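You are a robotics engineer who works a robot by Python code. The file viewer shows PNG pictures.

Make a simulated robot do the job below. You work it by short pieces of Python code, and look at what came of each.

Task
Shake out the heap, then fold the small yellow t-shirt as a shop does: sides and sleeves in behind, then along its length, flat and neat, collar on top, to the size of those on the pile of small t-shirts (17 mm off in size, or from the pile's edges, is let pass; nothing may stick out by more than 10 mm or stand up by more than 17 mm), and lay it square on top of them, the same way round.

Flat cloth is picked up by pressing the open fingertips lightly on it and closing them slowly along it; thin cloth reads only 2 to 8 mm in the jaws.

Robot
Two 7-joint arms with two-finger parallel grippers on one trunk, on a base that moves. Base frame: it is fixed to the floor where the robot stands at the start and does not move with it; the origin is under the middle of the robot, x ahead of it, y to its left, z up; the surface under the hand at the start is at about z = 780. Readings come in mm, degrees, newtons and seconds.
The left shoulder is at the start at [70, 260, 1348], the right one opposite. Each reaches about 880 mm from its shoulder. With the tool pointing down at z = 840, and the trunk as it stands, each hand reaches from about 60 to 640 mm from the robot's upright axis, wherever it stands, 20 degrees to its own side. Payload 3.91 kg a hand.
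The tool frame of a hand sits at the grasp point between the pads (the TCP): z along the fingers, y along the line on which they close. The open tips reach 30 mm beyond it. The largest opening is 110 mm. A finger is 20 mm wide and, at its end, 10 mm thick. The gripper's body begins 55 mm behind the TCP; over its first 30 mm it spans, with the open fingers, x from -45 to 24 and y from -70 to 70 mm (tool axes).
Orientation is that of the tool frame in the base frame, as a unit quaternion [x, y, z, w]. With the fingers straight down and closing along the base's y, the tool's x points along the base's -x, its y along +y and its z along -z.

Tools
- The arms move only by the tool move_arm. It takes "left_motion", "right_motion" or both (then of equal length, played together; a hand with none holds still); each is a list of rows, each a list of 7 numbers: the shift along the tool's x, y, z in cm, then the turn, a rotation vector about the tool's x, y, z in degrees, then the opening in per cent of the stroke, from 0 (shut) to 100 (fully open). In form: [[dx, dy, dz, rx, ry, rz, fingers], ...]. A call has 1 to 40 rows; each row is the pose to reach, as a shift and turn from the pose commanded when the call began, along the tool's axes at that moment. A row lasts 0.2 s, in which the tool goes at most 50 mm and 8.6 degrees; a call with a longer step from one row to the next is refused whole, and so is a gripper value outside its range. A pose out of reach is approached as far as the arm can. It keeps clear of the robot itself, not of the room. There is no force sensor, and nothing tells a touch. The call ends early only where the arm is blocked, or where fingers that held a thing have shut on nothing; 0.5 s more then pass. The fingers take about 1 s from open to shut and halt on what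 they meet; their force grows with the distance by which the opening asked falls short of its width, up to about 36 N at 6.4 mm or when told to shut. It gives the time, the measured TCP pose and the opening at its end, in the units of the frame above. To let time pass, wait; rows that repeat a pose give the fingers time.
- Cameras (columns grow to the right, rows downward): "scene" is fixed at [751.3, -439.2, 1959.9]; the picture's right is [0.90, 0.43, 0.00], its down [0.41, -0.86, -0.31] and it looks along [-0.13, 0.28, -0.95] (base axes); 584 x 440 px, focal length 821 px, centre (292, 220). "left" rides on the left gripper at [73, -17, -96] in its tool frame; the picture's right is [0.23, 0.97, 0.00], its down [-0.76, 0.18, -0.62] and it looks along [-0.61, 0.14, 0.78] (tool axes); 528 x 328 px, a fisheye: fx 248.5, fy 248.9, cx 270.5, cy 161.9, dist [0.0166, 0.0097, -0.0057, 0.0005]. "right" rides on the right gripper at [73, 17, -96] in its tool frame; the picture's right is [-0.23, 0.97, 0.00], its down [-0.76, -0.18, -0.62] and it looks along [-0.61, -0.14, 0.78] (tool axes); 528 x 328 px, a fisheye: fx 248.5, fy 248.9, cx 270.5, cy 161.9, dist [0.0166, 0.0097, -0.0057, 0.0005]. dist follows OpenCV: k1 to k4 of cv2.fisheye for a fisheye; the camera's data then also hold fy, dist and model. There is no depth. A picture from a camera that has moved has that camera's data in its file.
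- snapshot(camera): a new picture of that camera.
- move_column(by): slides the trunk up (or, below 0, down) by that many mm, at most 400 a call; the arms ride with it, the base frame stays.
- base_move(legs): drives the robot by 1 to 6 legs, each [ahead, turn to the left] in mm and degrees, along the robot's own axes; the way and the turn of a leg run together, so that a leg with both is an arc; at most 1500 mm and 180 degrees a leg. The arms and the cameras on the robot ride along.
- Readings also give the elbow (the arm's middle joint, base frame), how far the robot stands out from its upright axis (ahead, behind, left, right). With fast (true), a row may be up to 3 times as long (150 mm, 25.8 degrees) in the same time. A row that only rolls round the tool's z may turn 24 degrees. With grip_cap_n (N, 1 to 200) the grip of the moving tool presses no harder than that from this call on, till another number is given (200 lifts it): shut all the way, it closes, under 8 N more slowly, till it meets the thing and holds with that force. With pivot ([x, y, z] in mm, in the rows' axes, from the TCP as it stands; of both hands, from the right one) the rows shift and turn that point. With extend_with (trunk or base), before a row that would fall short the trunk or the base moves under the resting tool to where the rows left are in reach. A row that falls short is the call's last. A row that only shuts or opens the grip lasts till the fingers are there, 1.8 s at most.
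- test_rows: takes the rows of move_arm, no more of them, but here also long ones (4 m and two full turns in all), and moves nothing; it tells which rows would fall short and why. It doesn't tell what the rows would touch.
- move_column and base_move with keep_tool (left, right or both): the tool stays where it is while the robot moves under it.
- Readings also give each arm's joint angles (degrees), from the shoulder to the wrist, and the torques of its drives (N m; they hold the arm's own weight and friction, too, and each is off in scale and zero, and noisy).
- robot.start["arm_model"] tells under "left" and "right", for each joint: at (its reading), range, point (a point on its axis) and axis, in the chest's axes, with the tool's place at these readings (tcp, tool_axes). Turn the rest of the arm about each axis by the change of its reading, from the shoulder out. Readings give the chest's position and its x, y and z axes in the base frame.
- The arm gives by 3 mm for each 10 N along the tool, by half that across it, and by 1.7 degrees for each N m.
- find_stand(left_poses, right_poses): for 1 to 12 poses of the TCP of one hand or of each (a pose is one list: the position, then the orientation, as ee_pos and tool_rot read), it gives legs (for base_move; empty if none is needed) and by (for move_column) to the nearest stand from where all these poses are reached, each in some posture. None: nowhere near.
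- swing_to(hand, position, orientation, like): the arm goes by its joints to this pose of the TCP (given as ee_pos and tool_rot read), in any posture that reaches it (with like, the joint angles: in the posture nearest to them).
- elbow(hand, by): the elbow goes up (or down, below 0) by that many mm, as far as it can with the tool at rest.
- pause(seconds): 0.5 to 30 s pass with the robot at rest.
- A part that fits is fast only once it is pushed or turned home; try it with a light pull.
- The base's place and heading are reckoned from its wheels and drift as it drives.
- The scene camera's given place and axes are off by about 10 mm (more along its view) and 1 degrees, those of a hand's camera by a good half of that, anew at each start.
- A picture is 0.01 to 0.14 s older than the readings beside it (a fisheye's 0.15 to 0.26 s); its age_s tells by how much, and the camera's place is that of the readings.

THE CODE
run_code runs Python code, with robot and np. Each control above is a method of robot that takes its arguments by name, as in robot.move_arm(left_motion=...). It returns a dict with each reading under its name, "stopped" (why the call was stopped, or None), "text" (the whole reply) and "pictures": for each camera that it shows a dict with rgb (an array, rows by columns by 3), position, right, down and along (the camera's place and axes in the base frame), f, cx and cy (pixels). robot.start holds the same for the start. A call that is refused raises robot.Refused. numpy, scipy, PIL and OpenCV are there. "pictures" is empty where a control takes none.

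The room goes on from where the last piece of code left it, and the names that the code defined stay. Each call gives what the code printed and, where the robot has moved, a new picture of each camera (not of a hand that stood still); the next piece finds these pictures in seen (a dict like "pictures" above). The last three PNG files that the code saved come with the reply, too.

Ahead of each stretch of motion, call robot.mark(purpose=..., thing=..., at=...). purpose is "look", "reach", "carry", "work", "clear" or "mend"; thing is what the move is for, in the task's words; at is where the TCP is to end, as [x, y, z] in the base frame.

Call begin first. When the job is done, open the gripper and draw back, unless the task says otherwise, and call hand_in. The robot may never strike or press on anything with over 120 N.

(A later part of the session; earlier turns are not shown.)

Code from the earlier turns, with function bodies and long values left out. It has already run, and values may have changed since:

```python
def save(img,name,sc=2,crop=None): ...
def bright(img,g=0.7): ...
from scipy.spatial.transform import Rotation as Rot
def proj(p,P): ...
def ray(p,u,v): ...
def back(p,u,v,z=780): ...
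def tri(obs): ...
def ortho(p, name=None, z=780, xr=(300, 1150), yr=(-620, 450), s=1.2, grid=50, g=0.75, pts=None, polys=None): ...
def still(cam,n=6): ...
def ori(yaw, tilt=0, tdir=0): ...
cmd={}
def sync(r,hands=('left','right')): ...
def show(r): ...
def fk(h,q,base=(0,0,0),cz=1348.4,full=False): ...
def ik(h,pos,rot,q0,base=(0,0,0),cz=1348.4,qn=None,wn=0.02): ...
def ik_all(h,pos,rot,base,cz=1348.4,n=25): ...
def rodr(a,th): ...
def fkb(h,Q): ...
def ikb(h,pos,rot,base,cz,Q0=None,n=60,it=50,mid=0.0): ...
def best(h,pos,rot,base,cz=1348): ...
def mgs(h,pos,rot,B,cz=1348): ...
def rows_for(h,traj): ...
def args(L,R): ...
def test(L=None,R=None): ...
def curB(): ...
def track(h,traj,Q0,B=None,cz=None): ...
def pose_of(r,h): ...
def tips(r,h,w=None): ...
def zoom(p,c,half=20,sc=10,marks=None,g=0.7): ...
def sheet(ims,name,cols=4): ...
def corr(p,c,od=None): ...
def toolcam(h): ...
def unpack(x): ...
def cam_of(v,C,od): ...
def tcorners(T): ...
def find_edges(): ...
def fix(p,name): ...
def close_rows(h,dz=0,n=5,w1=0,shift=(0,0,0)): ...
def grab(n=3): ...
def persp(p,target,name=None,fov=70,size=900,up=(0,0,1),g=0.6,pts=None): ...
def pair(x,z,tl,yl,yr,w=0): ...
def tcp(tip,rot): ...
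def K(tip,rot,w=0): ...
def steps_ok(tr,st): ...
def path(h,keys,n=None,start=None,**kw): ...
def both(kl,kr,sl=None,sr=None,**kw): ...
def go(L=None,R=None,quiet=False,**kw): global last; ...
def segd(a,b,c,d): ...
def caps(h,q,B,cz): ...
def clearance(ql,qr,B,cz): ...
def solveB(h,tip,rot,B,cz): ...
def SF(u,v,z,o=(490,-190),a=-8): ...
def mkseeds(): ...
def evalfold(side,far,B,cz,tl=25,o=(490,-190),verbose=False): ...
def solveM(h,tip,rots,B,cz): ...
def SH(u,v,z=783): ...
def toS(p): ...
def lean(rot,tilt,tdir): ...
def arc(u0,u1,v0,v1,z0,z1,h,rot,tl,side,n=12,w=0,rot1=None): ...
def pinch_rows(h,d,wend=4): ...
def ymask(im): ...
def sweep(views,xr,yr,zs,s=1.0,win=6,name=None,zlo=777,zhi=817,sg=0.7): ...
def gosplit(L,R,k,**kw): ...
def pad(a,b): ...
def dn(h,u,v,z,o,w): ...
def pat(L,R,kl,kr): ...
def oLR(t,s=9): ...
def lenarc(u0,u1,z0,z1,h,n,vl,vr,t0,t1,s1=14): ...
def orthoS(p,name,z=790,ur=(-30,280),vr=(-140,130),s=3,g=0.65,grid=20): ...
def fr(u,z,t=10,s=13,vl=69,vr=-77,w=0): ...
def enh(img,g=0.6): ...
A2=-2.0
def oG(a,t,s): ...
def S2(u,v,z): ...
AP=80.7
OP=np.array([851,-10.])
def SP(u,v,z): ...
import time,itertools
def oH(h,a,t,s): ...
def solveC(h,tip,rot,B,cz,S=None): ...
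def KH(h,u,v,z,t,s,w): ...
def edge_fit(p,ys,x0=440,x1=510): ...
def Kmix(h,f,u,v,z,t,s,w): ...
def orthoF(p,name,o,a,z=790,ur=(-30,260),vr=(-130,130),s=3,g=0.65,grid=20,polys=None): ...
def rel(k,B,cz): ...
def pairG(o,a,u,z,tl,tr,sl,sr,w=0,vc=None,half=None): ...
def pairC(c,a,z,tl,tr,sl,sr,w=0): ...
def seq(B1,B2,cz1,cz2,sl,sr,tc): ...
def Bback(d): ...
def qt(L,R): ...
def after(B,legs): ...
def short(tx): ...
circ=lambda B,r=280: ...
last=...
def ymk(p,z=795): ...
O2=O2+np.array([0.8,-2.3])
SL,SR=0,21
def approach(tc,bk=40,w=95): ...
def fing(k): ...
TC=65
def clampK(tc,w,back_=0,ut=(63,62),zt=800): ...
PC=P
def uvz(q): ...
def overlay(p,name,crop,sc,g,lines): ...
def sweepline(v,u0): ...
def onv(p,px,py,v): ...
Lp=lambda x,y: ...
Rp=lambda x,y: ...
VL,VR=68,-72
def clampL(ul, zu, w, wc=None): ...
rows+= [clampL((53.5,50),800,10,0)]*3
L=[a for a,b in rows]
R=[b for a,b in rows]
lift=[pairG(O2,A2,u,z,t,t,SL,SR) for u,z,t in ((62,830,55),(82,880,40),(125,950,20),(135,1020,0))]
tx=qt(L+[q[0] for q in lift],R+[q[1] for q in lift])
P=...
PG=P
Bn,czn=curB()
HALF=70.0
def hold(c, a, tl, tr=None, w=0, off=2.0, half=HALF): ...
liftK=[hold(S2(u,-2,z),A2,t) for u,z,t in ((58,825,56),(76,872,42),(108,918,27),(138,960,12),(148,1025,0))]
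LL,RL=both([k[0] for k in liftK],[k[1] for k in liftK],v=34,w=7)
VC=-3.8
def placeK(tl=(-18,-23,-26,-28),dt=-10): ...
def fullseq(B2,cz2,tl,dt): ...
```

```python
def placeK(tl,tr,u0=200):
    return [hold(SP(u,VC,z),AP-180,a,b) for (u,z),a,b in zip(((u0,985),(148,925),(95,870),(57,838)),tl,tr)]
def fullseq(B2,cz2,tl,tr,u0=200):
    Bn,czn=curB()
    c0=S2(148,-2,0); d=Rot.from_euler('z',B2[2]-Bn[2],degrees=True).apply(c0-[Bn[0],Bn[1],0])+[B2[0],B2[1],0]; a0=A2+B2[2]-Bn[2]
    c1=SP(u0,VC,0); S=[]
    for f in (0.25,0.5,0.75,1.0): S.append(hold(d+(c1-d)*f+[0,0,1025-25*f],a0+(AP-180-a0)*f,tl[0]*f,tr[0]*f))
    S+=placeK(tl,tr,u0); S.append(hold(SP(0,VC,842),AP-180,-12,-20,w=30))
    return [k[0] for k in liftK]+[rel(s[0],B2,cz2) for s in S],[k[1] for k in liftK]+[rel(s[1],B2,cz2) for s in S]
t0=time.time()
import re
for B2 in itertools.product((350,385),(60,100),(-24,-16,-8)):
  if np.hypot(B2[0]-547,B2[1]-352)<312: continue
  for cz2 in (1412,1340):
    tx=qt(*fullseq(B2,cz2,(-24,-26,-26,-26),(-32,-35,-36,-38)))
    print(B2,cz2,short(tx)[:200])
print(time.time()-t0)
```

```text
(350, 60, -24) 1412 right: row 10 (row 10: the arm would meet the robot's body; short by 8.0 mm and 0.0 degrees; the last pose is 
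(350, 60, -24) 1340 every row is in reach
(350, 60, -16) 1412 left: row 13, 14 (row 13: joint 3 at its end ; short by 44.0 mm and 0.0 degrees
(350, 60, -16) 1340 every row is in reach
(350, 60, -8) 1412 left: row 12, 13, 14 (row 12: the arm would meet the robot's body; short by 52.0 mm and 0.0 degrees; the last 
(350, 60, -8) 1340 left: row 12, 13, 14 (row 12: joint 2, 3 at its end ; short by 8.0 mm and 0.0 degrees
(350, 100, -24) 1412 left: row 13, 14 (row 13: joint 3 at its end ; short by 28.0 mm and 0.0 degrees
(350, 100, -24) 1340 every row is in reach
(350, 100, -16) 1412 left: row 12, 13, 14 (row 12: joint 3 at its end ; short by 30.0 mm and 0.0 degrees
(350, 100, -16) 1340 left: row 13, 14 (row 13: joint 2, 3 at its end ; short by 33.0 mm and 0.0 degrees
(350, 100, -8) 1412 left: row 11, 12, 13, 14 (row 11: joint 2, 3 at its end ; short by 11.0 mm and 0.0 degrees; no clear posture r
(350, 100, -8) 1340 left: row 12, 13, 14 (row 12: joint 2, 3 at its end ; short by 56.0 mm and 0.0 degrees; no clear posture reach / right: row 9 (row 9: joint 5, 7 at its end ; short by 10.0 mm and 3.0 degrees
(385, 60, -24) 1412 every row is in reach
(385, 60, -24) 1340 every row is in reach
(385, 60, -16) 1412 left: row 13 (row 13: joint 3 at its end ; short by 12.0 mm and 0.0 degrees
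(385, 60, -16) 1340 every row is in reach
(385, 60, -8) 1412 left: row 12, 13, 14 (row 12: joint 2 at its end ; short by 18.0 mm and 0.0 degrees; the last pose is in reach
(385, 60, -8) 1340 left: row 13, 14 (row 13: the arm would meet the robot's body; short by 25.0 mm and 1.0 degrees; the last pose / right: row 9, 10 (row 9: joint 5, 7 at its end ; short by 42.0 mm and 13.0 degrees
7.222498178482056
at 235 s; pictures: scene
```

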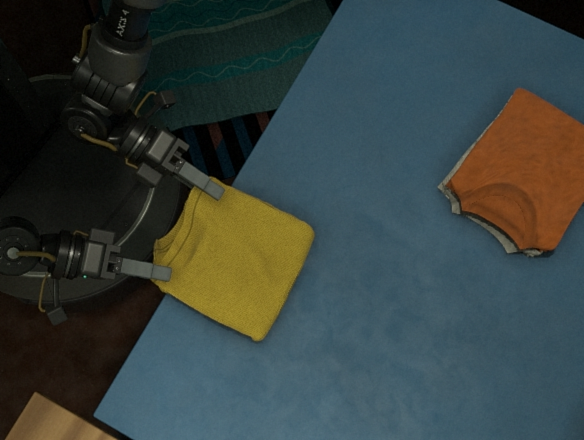

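```python
for B2 in ((375,60,-24),(390,45,-26),(400,40,-22),(375,75,-29)):
  for cz2 in (1340,1290):
   for tl,tr in (((-28,-31,-33,-33),(-36,-40,-43,-45)),((-32,-37,-40,-41),(-40,-45,-50,-52))):
    tx=qt(*fullseq(B2,cz2,tl,tr,195))
    print(B2,cz2,tl[-1],short(tx)[:170])
```

```text
(375, 60, -24) 1340 -33 every row is in reach
(375, 60, -24) 1340 -41 left: row 13 (row 13: joint 3, 5 at its end ; short by 14.0 mm and 1.0 degrees
(375, 60, -24) 1290 -33 every row is in reach
(375, 60, -24) 1290 -41 every row is in reach
(390, 45, -26) 1340 -33 every row is in reach
(390, 45, -26) 1340 -41 every row is in reach
(390, 45, -26) 1290 -33 right: row 9, 10 (row 9: the arm would meet the robot's body; short by 17.0 mm and 3.0 degrees; the last pose 
(390, 45, -26) 1290 -41 every row is in reach
(400, 40, -22) 1340 -33 every row is in reach
(400, 40, -22) 1340 -41 every row is in reach
(400, 40, -22) 1290 -33 right: row 9, 10 (row 9: the arm would meet the robot's body; short by 26.0 mm and 5.0 degrees; the last pose 
(400, 40, -22) 1290 -41 right: row 9 (row 9: the arm would meet the robot's body; short by 4.0 mm and 1.0 degrees; the last pose is in
(375, 75, -29) 1340 -33 every row is in reach
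(375, 75, -29) 1340 -41 every row is in reach
(375, 75, -29) 1290 -33 every row is in reach
(375, 75, -29) 1290 -41 every row is in reach
at 235 s; pictures: scene
```

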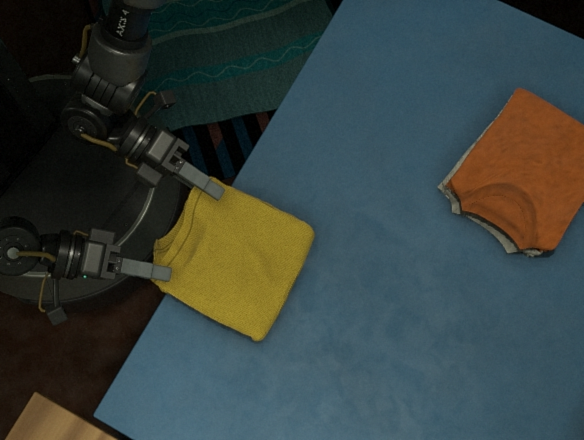

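```python
for B2 in ((375,75,-29),(375,75,-34),(390,60,-31),(360,95,-36),(400,50,-35)):
  for cz2 in (1340,1290,1240):
   for tl,tr in (((-35,-42,-47,-50),(-43,-50,-55,-58)),((-38,-47,-55,-60),(-46,-54,-60,-64))):
    tx=qt(*fullseq(B2,cz2,tl,tr,190))
    print(B2,cz2,tl[-1],short(tx)[:150])
```

```text
(375, 75, -29) 1340 -50 left: row 12, 13, 14 (row 12: joint 3, 5 at its end ; short by 11.0 mm and 2.0 degrees
(375, 75, -29) 1340 -60 left: row 12, 13, 14 (row 12: joint 3, 5 at its end ; short by 67.0 mm and 8.0 degrees
(375, 75, -29) 1290 -50 left: row 12, 13 (row 12: joint 3, 5 at its end ; short by 8.0 mm and 1.0 degrees
(375, 75, -29) 1290 -60 left: row 12, 13, 14 (row 12: joint 3, 5 at its end ; short by 61.0 mm and 8.0 degrees
(375, 75, -29) 1240 -50 left: row 13 (row 13: joint 3, 5 at its end ; short by 52.0 mm and 4.0 degrees
(375, 75, -29) 1240 -60 left: row 12, 13, 14 (row 12: joint 3, 5 at its end ; short by 61.0 mm and 8.0 degrees
(375, 75, -34) 1340 -50 left: row 13 (row 13: joint 3, 5 at its end ; short by 43.0 mm and 4.0 degrees
(375, 75, -34) 1340 -60 left: row 12, 13, 14 (row 12: joint 3, 5 at its end ; short by 51.0 mm and 6.0 degrees
(375, 75, -34) 1290 -50 left: row 13 (row 13: joint 3, 5 at its end ; short by 35.0 mm and 3.0 degrees
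(375, 75, -34) 1290 -60 left: row 12, 13, 14 (row 12: joint 3, 5 at its end ; short by 51.0 mm and 6.0 degrees
(375, 75, -34) 1240 -50 left: row 13 (row 13: joint 3, 5 at its end ; short by 34.0 mm and 3.0 degrees
(375, 75, -34) 1240 -60 left: row 12, 13, 14 (row 12: joint 3, 5 at its end ; short by 50.0 mm and 6.0 degrees
(390, 60, -31) 1340 -50 left: row 13 (row 13: joint 3, 5 at its end ; short by 41.0 mm and 3.0 degrees
(390, 60, -31) 1340 -60 left: row 12, 13, 14 (row 12: joint 3, 5 at its end ; short by 49.0 mm and 5.0 degrees
(390, 60, -31) 1290 -50 left: row 13 (row 13: joint 3, 5 at its end ; short by 34.0 mm and 3.0 degrees
(390, 60, -31) 1290 -60 left: row 12, 13, 14 (row 12: joint 3, 5 at its end ; short by 46.0 mm and 5.0 degrees
(390, 60, -31) 1240 -50 left: row 13 (row 13: joint 3, 5 at its end ; short by 26.0 mm and 2.0 degrees / right: row 9 (row 9: the arm would meet the robot's body; short by 5.
(390, 60, -31) 1240 -60 left: row 12, 13, 14 (row 12: joint 3, 5 at its end ; short by 41.0 mm and 5.0 degrees
(360, 95, -36) 1340 -50 left: row 13, 14 (row 13: joint 3, 5 at its end ; short by 52.0 mm and 4.0 degrees
(360, 95, -36) 1340 -60 left: row 12, 13, 14 (row 12: joint 3, 5 at its end ; short by 59.0 mm and 6.0 degrees
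(360, 95, -36) 1290 -50 left: row 13 (row 13: joint 3, 5 at its end ; short by 51.0 mm and 4.0 degrees
(360, 95, -36) 1290 -60 left: row 12, 13, 14 (row 12: joint 3, 5 at its end ; short by 61.0 mm and 7.0 degrees
(360, 95, -36) 1240 -50 left: row 13 (row 13: joint 3, 5 at its end ; short by 50.0 mm and 4.0 degrees
(360, 95, -36) 1240 -60 left: row 12, 13, 14 (row 12: joint 3, 5 at its end ; short by 67.0 mm and 7.0 degrees
(400, 50, -35) 1340 -50 left: row 13 (row 13: joint 3, 5 at its end ; short by 10.0 mm and 1.0 degrees / right: row 9, 10 (row 9: the arm would meet the robot's body; short b
(400, 50, -35) 1340 -60 left: row 12, 13, 14 (row 12: joint 3, 5 at its end ; short by 29.0 mm and 4.0 degrees
(400, 50, -35) 1290 -50 left: row 13 (row 13: joint 3, 5 at its end ; short by 6.0 mm and 1.0 degrees / right: row 9, 10 (row 9: the arm would meet the robot's body; short by
(400, 50, -35) 1290 -60 left: row 12, 13, 14 (row 12: joint 3, 5 at its end ; short by 27.0 mm and 3.0 degrees / right: row 9 (row 9: the arm would meet the robot's body; sho
(400, 50, -35) 1240 -50 right: row 9, 10 (row 9: joint 2, 7 at its end ; short by 27.0 mm and 4.0 degrees; the last pose is in reach w
(400, 50, -35) 1240 -60 left: row 12, 13, 14 (row 12: joint 3, 5 at its end ; short by 21.0 mm and 3.0 degrees / right: row 9, 10 (row 9: joint 2, 7 at its end ; short by 11.
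at 235 s; pictures: scene
```

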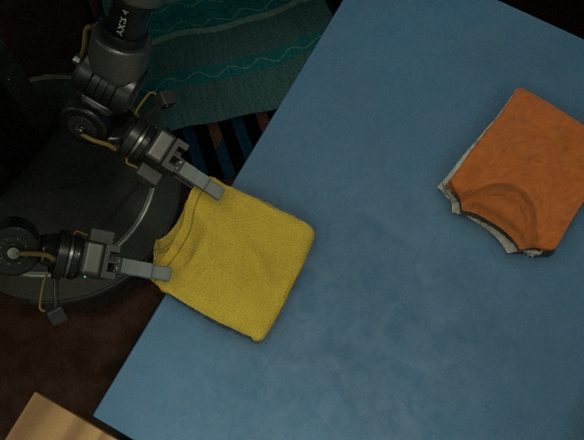

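```python
robot.mark(purpose='carry',thing='folded yellow t-shirt (to the pile of small t-shirts)',at=[float(x) for x in np.round(placeK((-32,-37,-40,-40),(-40,-45,-48,-48))[-1][0][0])])
r=go(LL,RL)
P=grab(3)
save(bright(P['scene']['rgb'],0.6),'a.png',4,(110,120,370,390))
save(bright(P['left']['rgb'],0.55),'b.png',2)
save(bright(P['right']['rgb'],0.7),'c.png',2)
```

```text
t 238.1 stopped None base [-23.0, -115.3, -8.1] chest [-26.0, -114.5, 1411.8]
left [564.1, -139.9, 1053.8] err [-0.5 -0.4  0.8] 0.2 w 8.4 j [82.6, 1.2, -96.0, 59.1, -80.8, -3.3, 63.8] elb [447.0, 60.0, 1360.0]
right [559.0, -290.3, 1055.5] err [-0.3 -0.2  0.5] 0.1 w 6.1 j [81.8, 16.8, -96.8, 67.7, -63.5, 11.0, 46.1] elb [360.0, -511.0, 1355.0]
at 239 s; pictures: scene, right, left, a.png, b.png, c.png
```

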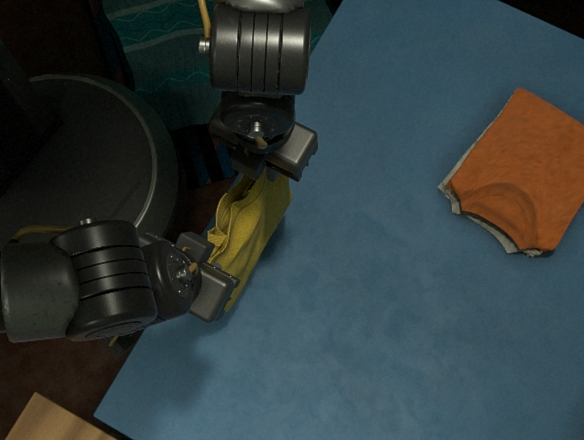

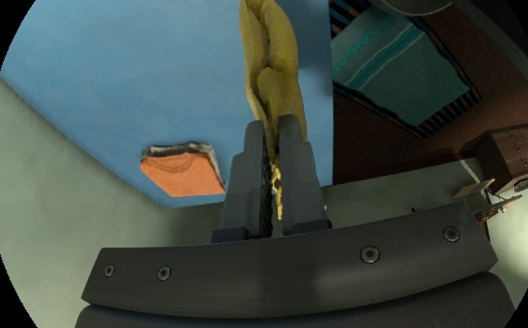

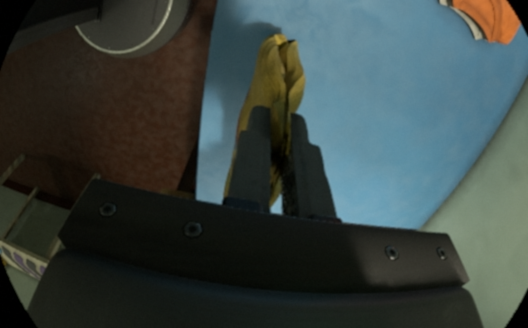

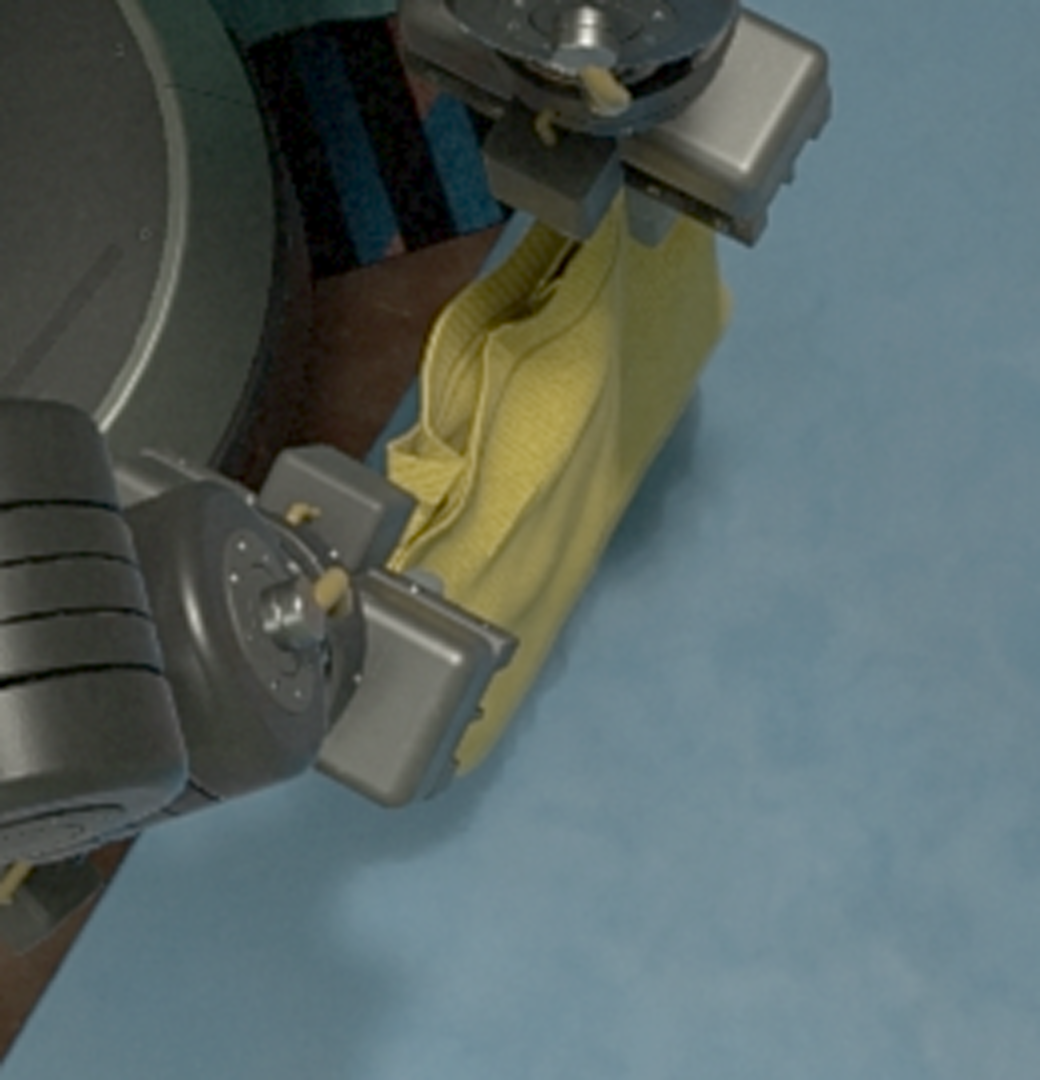

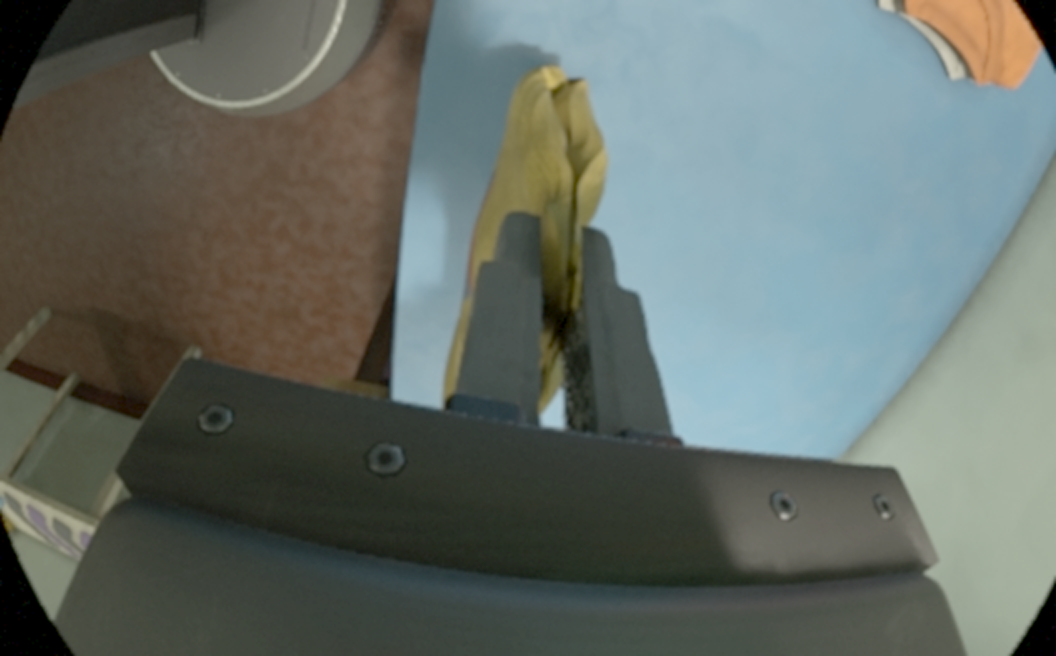

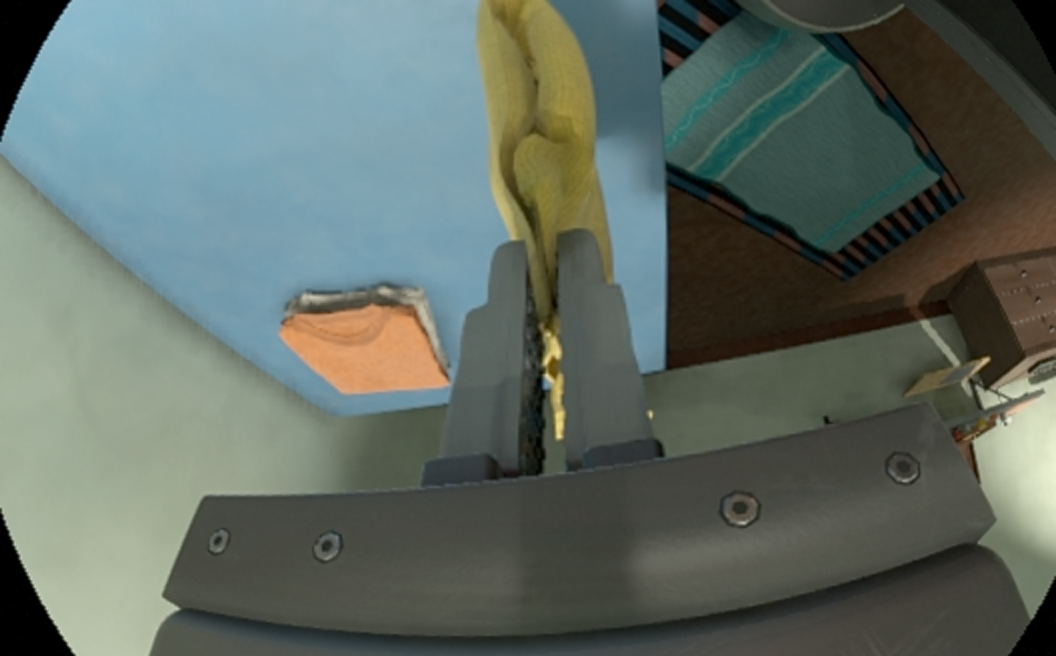

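```python
print('leg feet',[np.round(back(PC['right'],x,y,0)) for x,y in ((453,112),(459,118))],[np.round(back(PG['right'],x,y,0)) for x,y in ((469,116),(474,121))])
print('leg top',np.round(back(PC['right'],311,224,742)),np.round(back(PG['right'],340,222,742)))
from scipy.optimize import fsolve
Bn=tuple(last['robot x, y, heading']); B2=(378,62,-28)
def f(x): 
    e=after(Bn,[(70,x[0]),(x[1],0),(50,B2[2]-Bn[2]-x[0])]); return [e[0]-B2[0],e[1]-B2[1]]
x=fsolve(f,[35,330]); legs=[[70,float(x[0])],[float(x[1]),0],[50,float(B2[2]-Bn[2]-x[0])]]; print(legs,after(Bn,legs))
# where the hanging packet and the left elbow pass
cl=Rot.from_euler('z',-Bn[2],degrees=True).apply(S2(148,-2,0)-[Bn[0],Bn[1],0])
for i in range(1,4):
    b=after(Bn,legs[:i]); print(np.round(b),np.round(Rot.from_euler('z',b[2],degrees=True).apply(cl)+[b[0],b[1],0]))
```

```text
leg feet [array([567., 327.,   0.]), array([532., 330.,   0.])] [array([553., 319.,  -0.]), array([525., 322.,   0.])]
leg top [492. 151. 742.] [466. -13. 742.]
[[70, 37.90601727351943], [329.1395205001004, 0], [50, -57.80601727351943]] (np.float64(378.0000000000015), np.float64(62.00000000000071), -28.0)
[  45. -102.   30.] [564. 183.   0.]
[330.  61.  30.] [850. 346.   0.]
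[378.  62. -28.] [ 896. -226.    0.]
at 239 s; pictures: none, as the robot has not moved
```

```python
def fullseq2(B2,cz2,tl,tr,u0=190):
    Bn,czn=curB()
    c0=S2(148,-2,0); d=Rot.from_euler('z',B2[2]-Bn[2],degrees=True).apply(c0-[Bn[0],Bn[1],0])+[B2[0],B2[1],0]; a0=A2+B2[2]-Bn[2]
    c1=SP(u0,VC,0); S=[hold(d+[0,0,1025],a0,0)]
    for f in (0.25,0.5,0.75,1.0): S.append(hold(d+(c1-d)*f+[0,0,1025-25*f],a0+(AP-180-a0)*f,tl[0]*f,tr[0]*f))
    S+=placeK(tl,tr,u0); S.append(hold(SP(0,VC,842),AP-180,-22,-30,w=30))
    return [rel(s[0],B2,cz2) for s in S],[rel(s[1],B2,cz2) for s in S]
for B2 in ((375,45,-26),(375,45,-22),(365,55,-26),(385,40,-24)):
  for cz2 in (1350,1320):
    print(B2,cz2,round(np.hypot(B2[0]-528,B2[1]-324)-280),short(qt(*fullseq2(B2,cz2,(-32,-37,-40,-40),(-40,-45,-48,-48))))[:160])
```

```text
(375, 45, -26) 1350 38 every row is in reach
(375, 45, -26) 1320 38 every row is in reach
(375, 45, -22) 1350 38 left: row 9 (row 9: joint 3, 5 at its end ; short by 9.0 mm and 0.0 degrees
(375, 45, -22) 1320 38 every row is in reach
(365, 55, -26) 1350 35 every row is in reach
(365, 55, -26) 1320 35 every row is in reach
(385, 40, -24) 1350 38 every row is in reach
(385, 40, -24) 1320 38 every row is in reach
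at 239 s; pictures: scene
```

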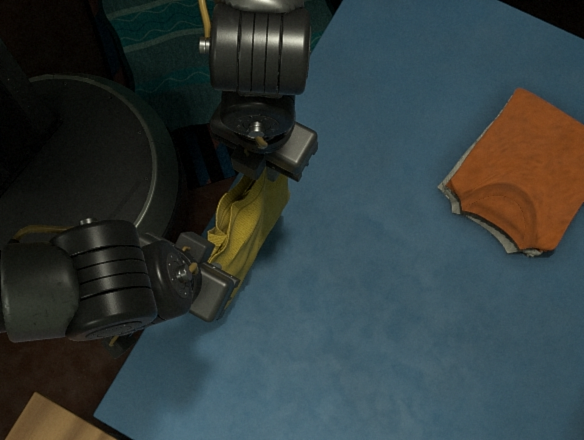

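```python
B2=(375,45,-26)
def f(x): 
    e=after(Bn,[(40,x[0]),(x[1],0),(30,B2[2]-Bn[2]-x[0])]); return [e[0]-B2[0],e[1]-B2[1]]
x=fsolve(f,[35,330]); legs=[[40,round(float(x[0]),1)],[round(float(x[1])),0],[30,round(float(B2[2]-Bn[2]-x[0]),1)]]; print(legs)
r=robot.base_move(legs=legs); show(r); last=r; print(r['stopped'])
if not r['stopped']:
    r=robot.move_column(by=float(1330-r['chest position'][2]),keep_tool='both'); show(r); last=r
sync(r)
P=grab(3)
save(bright(P['left']['rgb'],0.55),'b.png',2)
save(bright(P['right']['rgb'],0.7),'c.png',2)
```

```text
[[40, 33.2], [364, 0], [30, -51.1]]
t 249.4 stopped stopped in leg 3: the robot was blocked (the scanner: something stands in the base's way); the commanded pose is now the measured one base [363.3, 46.4, -16.2] chest [364.6, 47.1, 1411.8]
left [945.4, -62.4, 1053.1] err [3.808e+02 7.710e+01 1.000e-01] 8.3 w 8.2 j [82.5, 1.1, -96.0, 58.6, -80.9, -3.2, 63.5] elb [858.0, 151.0, 1358.9]
right [918.7, -210.8, 1055.1] err [3.594e+02 7.930e+01 1.000e-01] 8.3 w 6.1 j [81.8, 16.7, -96.7, 67.5, -63.5, 11.0, 45.9] elb [690.0, -400.0, 1355.0]
stopped in leg 3: the robot was blocked (the scanner: something stands in the base's way); the commanded pose is now the measured one
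at 249 s; pictures: scene, right, left, b.png, c.png
```

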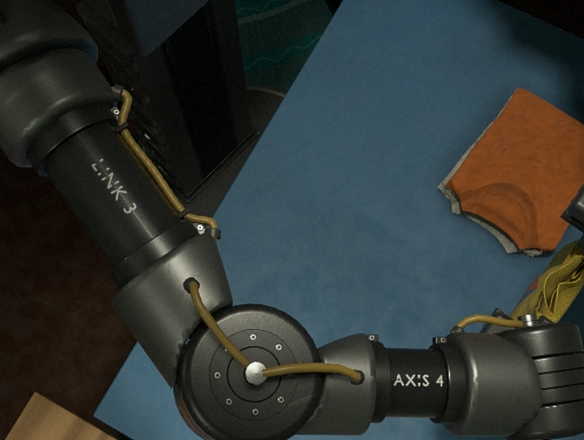

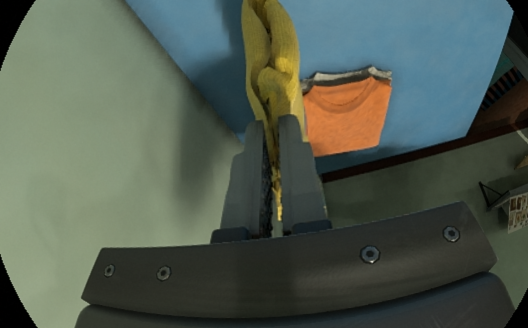

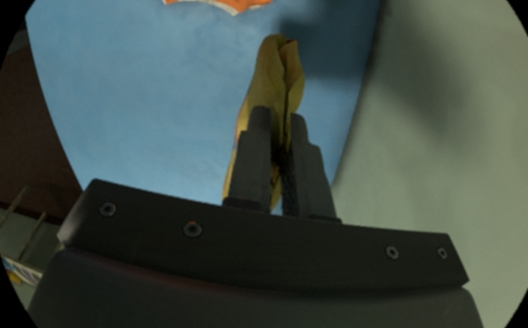

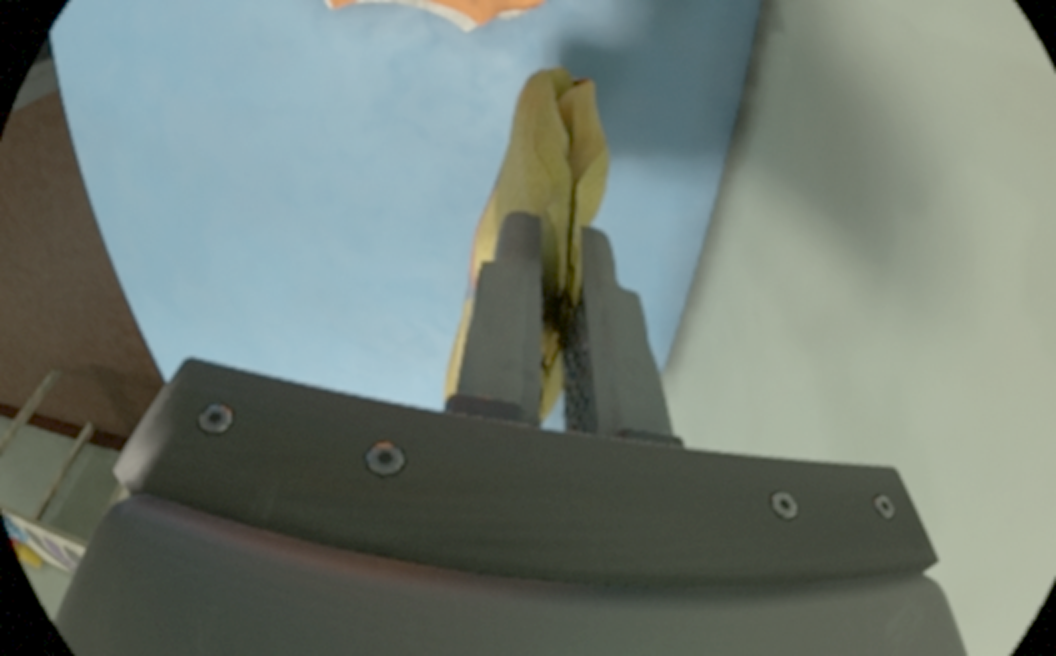

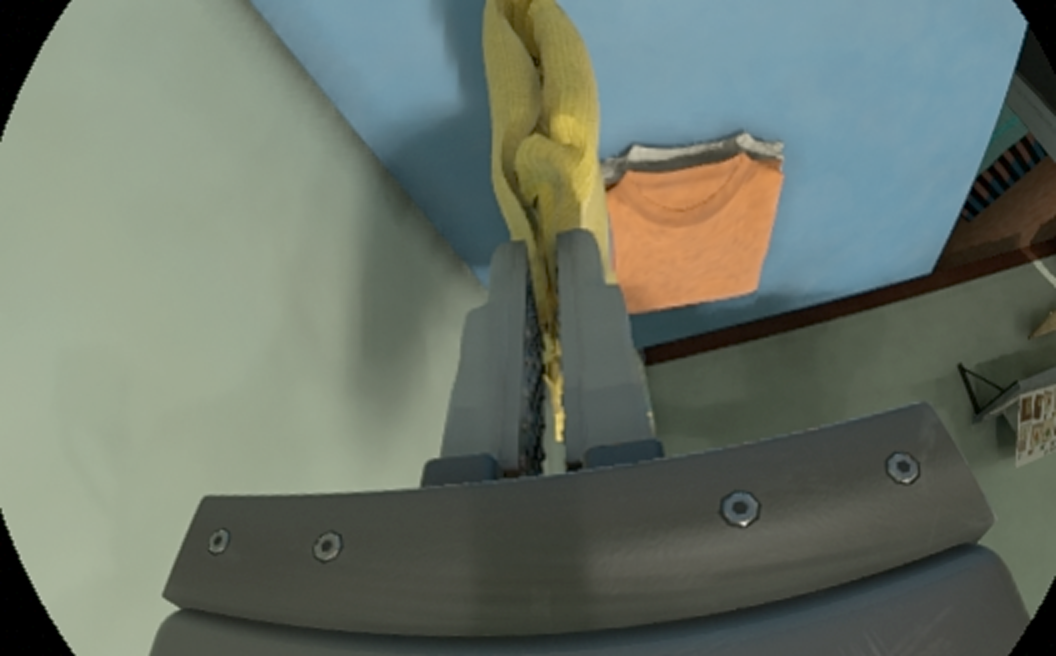

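```python
P=grab(5); PD=P
pile=[(222,88),(222,-90),(27,-93),(-1,-51),(1,51),(19,89)]
orthoF(P['scene'],'a.png',OP,AP,z=813,ur=(-50,260),polys=[pile])
orthoF(P['right'],'b.png',OP,AP,z=813,ur=(-50,260),g=0.8,polys=[pile])
orthoF(P['left'],'c.png',OP,AP,z=813,ur=(-50,260),g=0.6,polys=[pile])
for c in ('scene','left','right'):
    print(c,[(y,float(x),round(470.7+(y+200)*0.036,1)) for y,x in edge_fit(P[c],range(-400,381,60),430,530)])
```

```text
scene [(-400, 463.5, 463.5), (-280, 513.0, 467.8), (-220, 518.5, 470.0), (-160, 472.5, 472.1), (-100, 474.5, 474.3), (-40, 477.0, 476.5), (20, 478.5, 478.6), (80, 480.5, 480.8), (140, 483.0, 482.9), (200, 485.0, 485.1)]
left [(-400, 461.0, 463.5), (-340, 465.0, 465.7), (-280, 466.5, 467.8), (-220, 470.0, 470.0), (-160, 471.0, 472.1), (-100, 472.5, 474.3), (-40, 474.0, 476.5), (20, 475.0, 478.6)]
right [(20, 479.5, 478.6), (80, 484.0, 480.8), (140, 483.0, 482.9), (200, 484.5, 485.1), (260, 484.0, 487.3), (320, 486.5, 489.4)]
at 249 s; pictures: a.png, b.png, c.png
```

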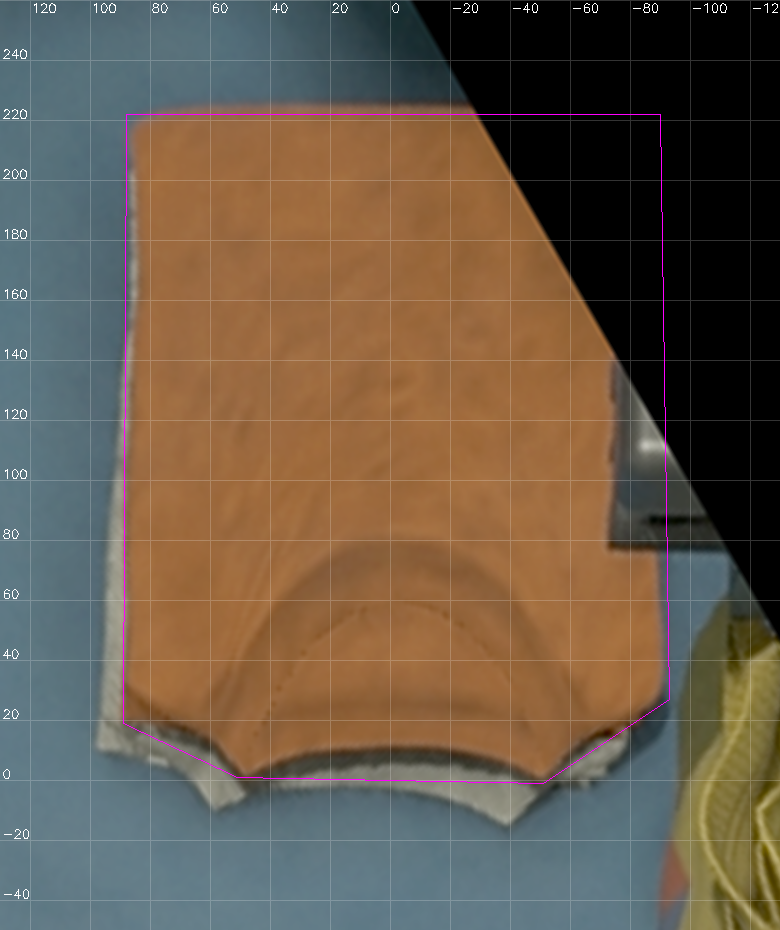

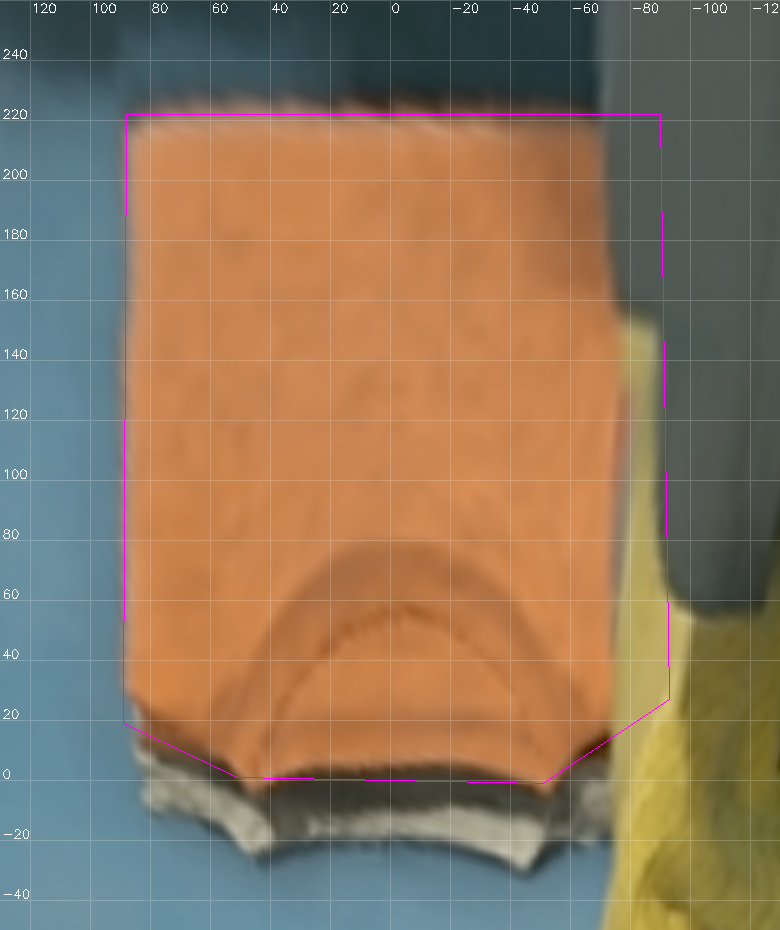

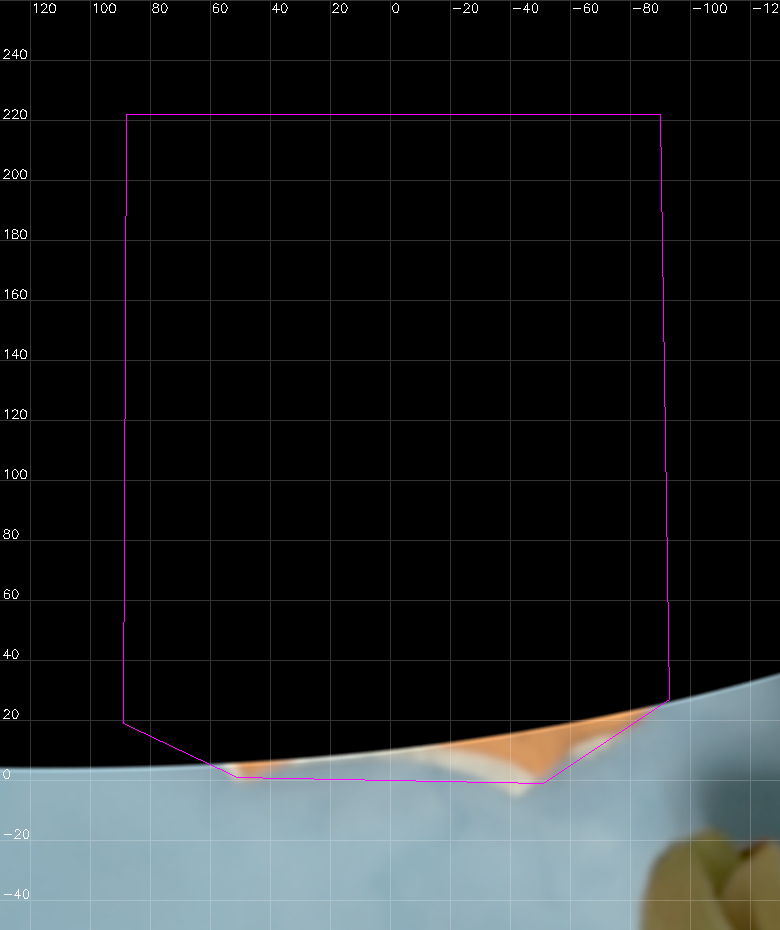

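```python
def tipof(k): return k[0]+k[1].apply([0,0,30])
def fullseq3(B2,cz2,tl,tr,u0=190):
    Bn,czn=curB()
    c0=(tipof(cmd['left'])+tipof(cmd['right']))/2; dv=tipof(cmd['left'])-tipof(cmd['right']); a_=np.degrees(np.arctan2(dv[1],dv[0]))-90
    d=Rot.from_euler('z',B2[2]-Bn[2],degrees=True).apply(c0-[Bn[0],Bn[1],0])+[B2[0],B2[1],0]; a0=a_+B2[2]-Bn[2]
    c1=SP(u0,VC,1000); S=[hold(d,a0,0)]
    for f in (0.25,0.5,0.75,1.0): S.append(hold(d+(c1-d)*f,a0+(AP-180-a0)*f,tl[0]*f,tr[0]*f))
    S+=placeK(tl,tr,u0); S.append(hold(SP(0,VC,842),AP-180,tl[-1]*0.5,tr[-1]*0.6,w=30))
    return [rel(s[0],B2,cz2) for s in S],[rel(s[1],B2,cz2) for s in S]
Bn,czn=curB(); print(Bn)
for hh in (Bn[2],-26):
  for cz2 in (1340,1300,1260):
    for tl,tr in (((-32,-37,-40,-40),(-40,-45,-48,-48)),((-30,-34,-35,-35),(-38,-43,-46,-46))):
      print(hh,cz2,tl[-1],short(qt(*fullseq3((Bn[0],Bn[1],hh),cz2,tl,tr)))[:200])
```

```text
(364.6, 47.1, -16.2)
-16.2 1340 -40 left: row 9, 10 (row 9: joint 3, 5 at its end ; short by 51.0 mm and 1.0 degrees
-16.2 1340 -35 left: row 9, 10 (row 9: the arm would meet the robot's body; short by 17.0 mm and 0.0 degrees
-16.2 1300 -40 left: row 9 (row 9: joint 3, 5 at its end ; short by 39.0 mm and 1.0 degrees
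-16.2 1300 -35 every row is in reach
-16.2 1260 -40 left: row 9 (row 9: joint 3, 5 at its end ; short by 26.0 mm and 1.0 degrees / right: row 5 (row 5: joint 5, 7 at its end ; short by 12.0 mm and 3.0 degrees
-16.2 1260 -35 right: row 5 (row 5: joint 5, 7 at its end ; short by 35.0 mm and 8.0 degrees
-26 1340 -40 every row is in reach
-26 1340 -35 every row is in reach
-26 1300 -40 every row is in reach
-26 1300 -35 every row is in reach
-26 1260 -40 every row is in reach
-26 1260 -35 right: row 5 (row 5: the arm would meet the robot's body; short by 4.0 mm and 1.0 degrees
at 249 s; pictures: scene
```

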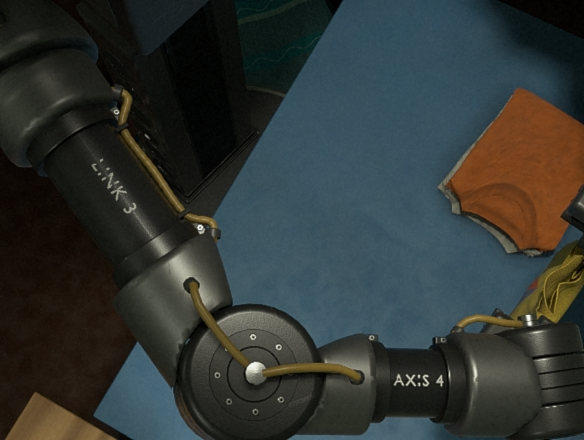

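```python
r=robot.base_move(legs=[[0,-9.5]],keep_tool='both'); show(r); last=r; print(r['stopped'])
if not r['stopped']:
    r=robot.move_column(by=float(1320-r['chest position'][2]),keep_tool='both'); show(r); last=r
sync(r)
Bn,czn=curB()
for tl,tr in (((-32,-37,-40,-40),(-40,-45,-48,-48)),((-34,-40,-43,-44),(-42,-47,-50,-52))):
    print(short(qt(*fullseq3(Bn,czn,tl,tr))))
P=grab(5)
orthoF(P['right'],'b.png',OP,AP,z=813,ur=(-50,260),g=0.8,polys=[pile])
```

```text
t 252.2 stopped stopped in leg 1: the robot was blocked (the scanner: something stands in the base's way); the commanded pose is now the measured one base [363.3, 46.4, -16.4] chest [364.6, 47.1, 1411.8]
left [945.6, -62.5, 1053.4] err [ 0.2 -0.1  0.3] 0.2 w 8.2 j [82.5, 1.4, -95.9, 58.9, -81.0, -3.3, 63.5] elb [859.0, 151.0, 1359.0]
right [918.5, -211.1, 1055.1] err [-0.2 -0.3  0. ] 0.2 w 6.1 j [81.8, 16.5, -96.7, 67.3, -63.6, 11.0, 45.9] elb [689.0, -400.0, 1355.0]
stopped in leg 1: the robot was blocked (the scanner: something stands in the base's way); the commanded pose is now the measured one
left: row 8, 9, 10 (row 8: joint 2, 3, 5 at its end ; short by 29.0 mm and 2.0 degrees
left: row 8, 9, 10 (row 8: joint 3, 5 at its end ; short by 49.0 mm and 3.0 degrees
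at 252 s; pictures: scene, b.png
```

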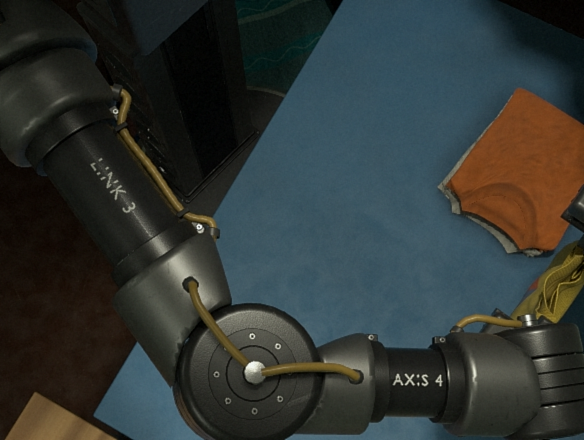

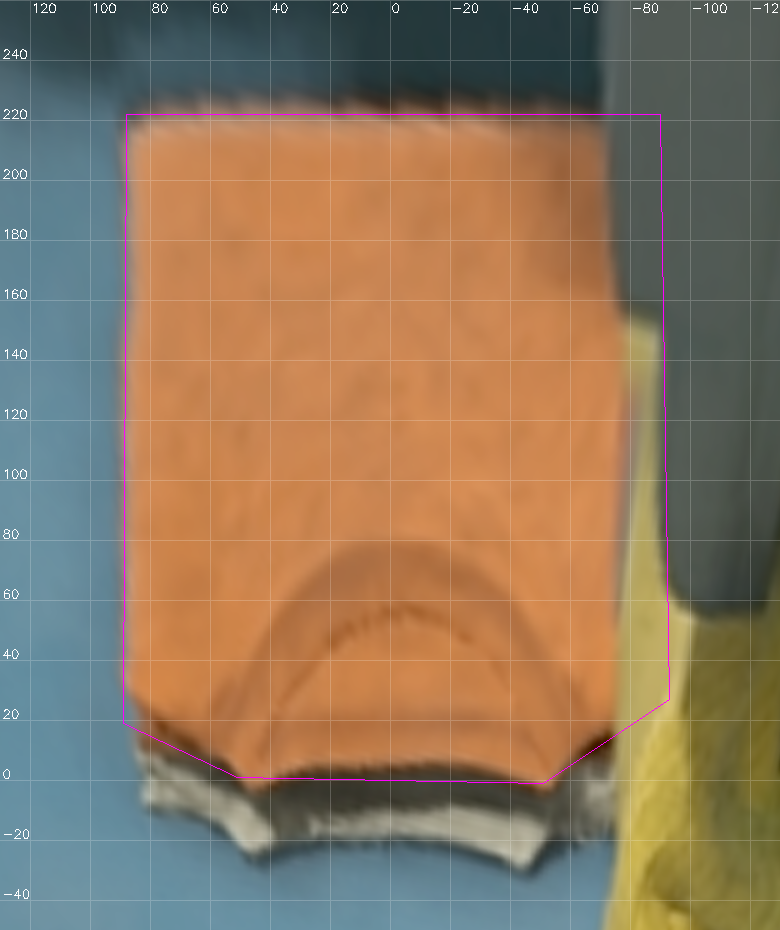

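```python
Bn,czn=curB()
for cz2 in (1320,1305,1290,1275):
    out=[]
    for tl,tr in (((-28,-31,-32,-32),(-36,-41,-44,-44)),((-30,-34,-35,-35),(-38,-43,-46,-46)),((-32,-36,-37,-37),(-42,-46,-48,-48))):
      tx=qt(*fullseq3(Bn,cz2,tl,tr)); out.append('ok' if 'fall short' not in tx else short(tx)[:95])
    print(cz2,out)
```

```text
1320 ['ok', 'ok', 'left: row 9 (row 9: joint 2, 3, 5 at its end ; short by 18.0 mm and 0.0 degrees']
1305 ['ok', 'ok', 'left: row 9 (row 9: joint 2, 3, 5 at its end ; short by 10.0 mm and 0.0 degrees']
1290 ['ok', 'ok', 'left: row 9 (row 9: joint 2, 3, 5 at its end ; short by 5.0 mm and 0.0 degrees']
1275 ['right: row 5 (row 5: joint 5, 7 at its end ; short by 23.0 mm and 5.0 degrees', 'ok', 'ok']
at 252 s; pictures: scene
```

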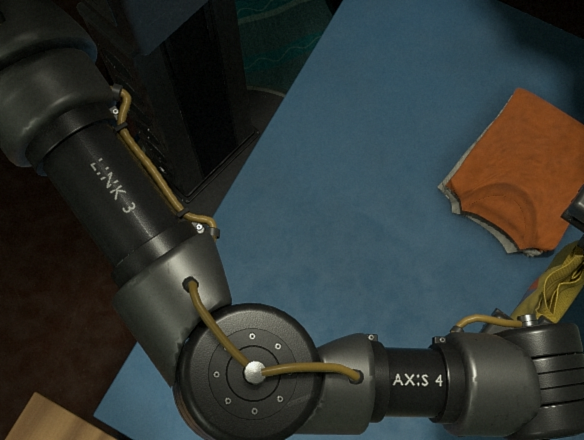

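```python
r=robot.move_column(by=float(1295-last['chest position'][2]),keep_tool='both'); show(r); last=r; print(r['stopped']); sync(r)
HALF=71.0
TL,TR=(-30,-33,-34,-34),(-40,-44,-46,-46)
c0=(tipof(cmd['left'])+tipof(cmd['right']))/2; dv=tipof(cmd['left'])-tipof(cmd['right']); a0=np.degrees(np.arctan2(dv[1],dv[0]))-90
print(np.round(c0),a0,np.linalg.norm(dv[:2]),dv[2])
def turnrows(n,u0=190,z1=1000):
    c1=SP(u0,VC,z1); L=[];R=[]
    for i in range(1,n+1):
        s=i/n; s=0.55*s+0.45*(s*s*(3-2*s))
        zf=np.clip((s-0.5)/0.5,0,1); c=c0+(c1-c0)*s; c[2]=c0[2]+(z1-c0[2])*zf*zf*(3-2*zf)
        a,b=hold(c,a0+(AP-180-a0)*s,TL[0]*s,TR[0]*s,half=70+s); L.append(a);R.append(b)
    return L,R
LT,RT=turnrows(19); print(steps_ok(LT,cmd['left']),steps_ok(RT,cmd['right']))
pk=placeK(TL,TR,190)
print(qt(LT+[k[0] for k in pk],RT+[k[1] for k in pk]))
Bn,czn=curB()
_,_,lgL=track('left',LT,last['left_joint angles']); _,_,lgR=track('right',RT,last['right_joint angles'])
print([int(clearance(a[0][0],b[0][0],Bn,czn)) for a,b in zip(lgL,lgR)])
print('max x of left camera',max((k[0]+k[1].apply([95,0,-100]))[0] for k in LT), 'body',max(max((k[0]+k[1].apply([24,s*70,-70]))[0] for s in (1,-1)) for k in LT))
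```

```text
t 254.5 stopped None base [363.3, 46.4, -16.4] chest [364.6, 47.0, 1295.9]
left [945.7, -62.4, 1053.9] err [0.1 0.1 0.5] 0.1 w 8.2 j [97.1, 2.6, -99.5, 67.5, -84.3, 10.1, 70.7] elb [863.0, 158.0, 1338.0]
right [918.6, -211.3, 1055.5] err [ 0.1 -0.2  0.4] 0.1 w 6.1 j [92.1, 18.4, -91.8, 73.7, -72.9, 15.6, 51.9] elb [687.0, -412.0, 1308.0]
None
[ 933. -132. 1026.] -10.284216883356876 140.58003688439825 -3.613143445259084
True True
every row is in reach
[75, 75, 75, 75, 75, 76, 76, 76, 76, 76, 76, 77, 77, 76, 71, 68, 64, 60, 58]
max x of left camera 1071.8220449016967 body 1043.7397726705838
at 255 s; pictures: scene
```

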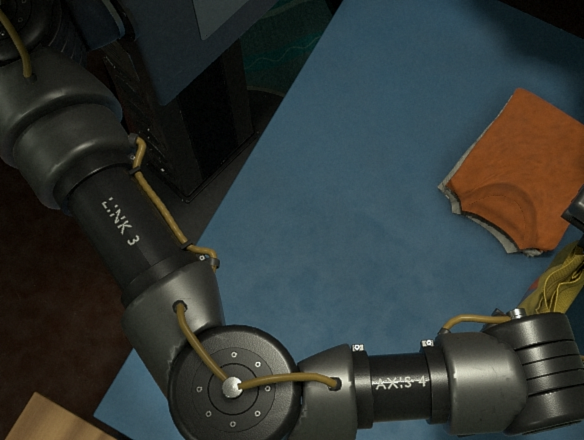

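```python
print([np.round(back(P['left'],x,y,776.8)) for x,y in ((381,3),(365,80),(352,130),(333,185))])
print([np.round(back(P['right'],x,y,776.8)) for x,y in ((127,2),(165,47),(205,97),(238,139))])
def turnrows(n,u0=190,z1=1000,bow=50):
    c1=SP(u0,VC,z1); L=[];R=[]
    for i in range(1,n+1):
        s=i/n; s=0.55*s+0.45*(s*s*(3-2*s))
        zf=np.clip((s-0.5)/0.5,0,1); c=c0+(c1-c0)*s; c[2]=c0[2]+(z1-c0[2])*zf*zf*(3-2*zf); c[0]-=bow*np.sin(np.pi*s)
        a,b=hold(c,a0+(AP-180-a0)*s,TL[0]*s,TR[0]*s,half=70+s); L.append(a);R.append(b)
    return L,R
LT,RT=turnrows(19); print(steps_ok(LT,cmd['left']),steps_ok(RT,cmd['right']))
print(qt(LT+[k[0] for k in pk],RT+[k[1] for k in pk]))
print('left camera',[tuple(np.round((k[0]+k[1].apply([100,-10,-110]))[:2])) for k in LT[::2]+[q[0] for q in pk]])
_,_,lgL=track('left',LT+[k[0] for k in pk],last['left_joint angles'])
print('wrist/elbow x',[ (int(fk('left',l[0][0],Bn,czn,True)[2][5][0]),int(l[2][0][0])) for l in lgL[::2]])
```

```text
[array([1098.,   17.,  777.]), array([1096., -109.,  777.]), array([1095., -204.,  777.]), array([1088., -338.,  777.])]
[array([1089., -269.,  777.]), array([1089., -175.,  777.]), array([1095.,  -50.,  777.]), array([1103.,   96.,  777.])]
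True True
every row is in reach
left camera [(np.float64(958.0), np.float64(46.0)), (np.float64(968.0), np.float64(64.0)), (np.float64(981.0), np.float64(81.0)), (np.float64(995.0), np.float64(93.0)), (np.float64(1010.0), np.float64(99.0)), (np.float64(1024.0), np.float64(100.0)), (np.float64(1036.0), np.float64(97.0)), (np.float64(1043.0), np.float64(93.0)), (np.float64(1046.0), np.float64(91.0)), (np.float64(1044.0), np.float64(90.0)), (np.float64(1043.0), np.float64(90.0)), (np.float64(1036.0), np.float64(42.0)), (np.float64(1027.0), np.float64(-12.0)), (np.float64(1021.0), np.float64(-50.0))]
wrist/elbow x [(946, 865), (946, 869), (947, 872), (948, 872), (949, 871), (950, 868), (950, 867), (947, 867), (943, 867), (937, 867), (928, 859), (913, 787)]
at 258 s; pictures: scene
```

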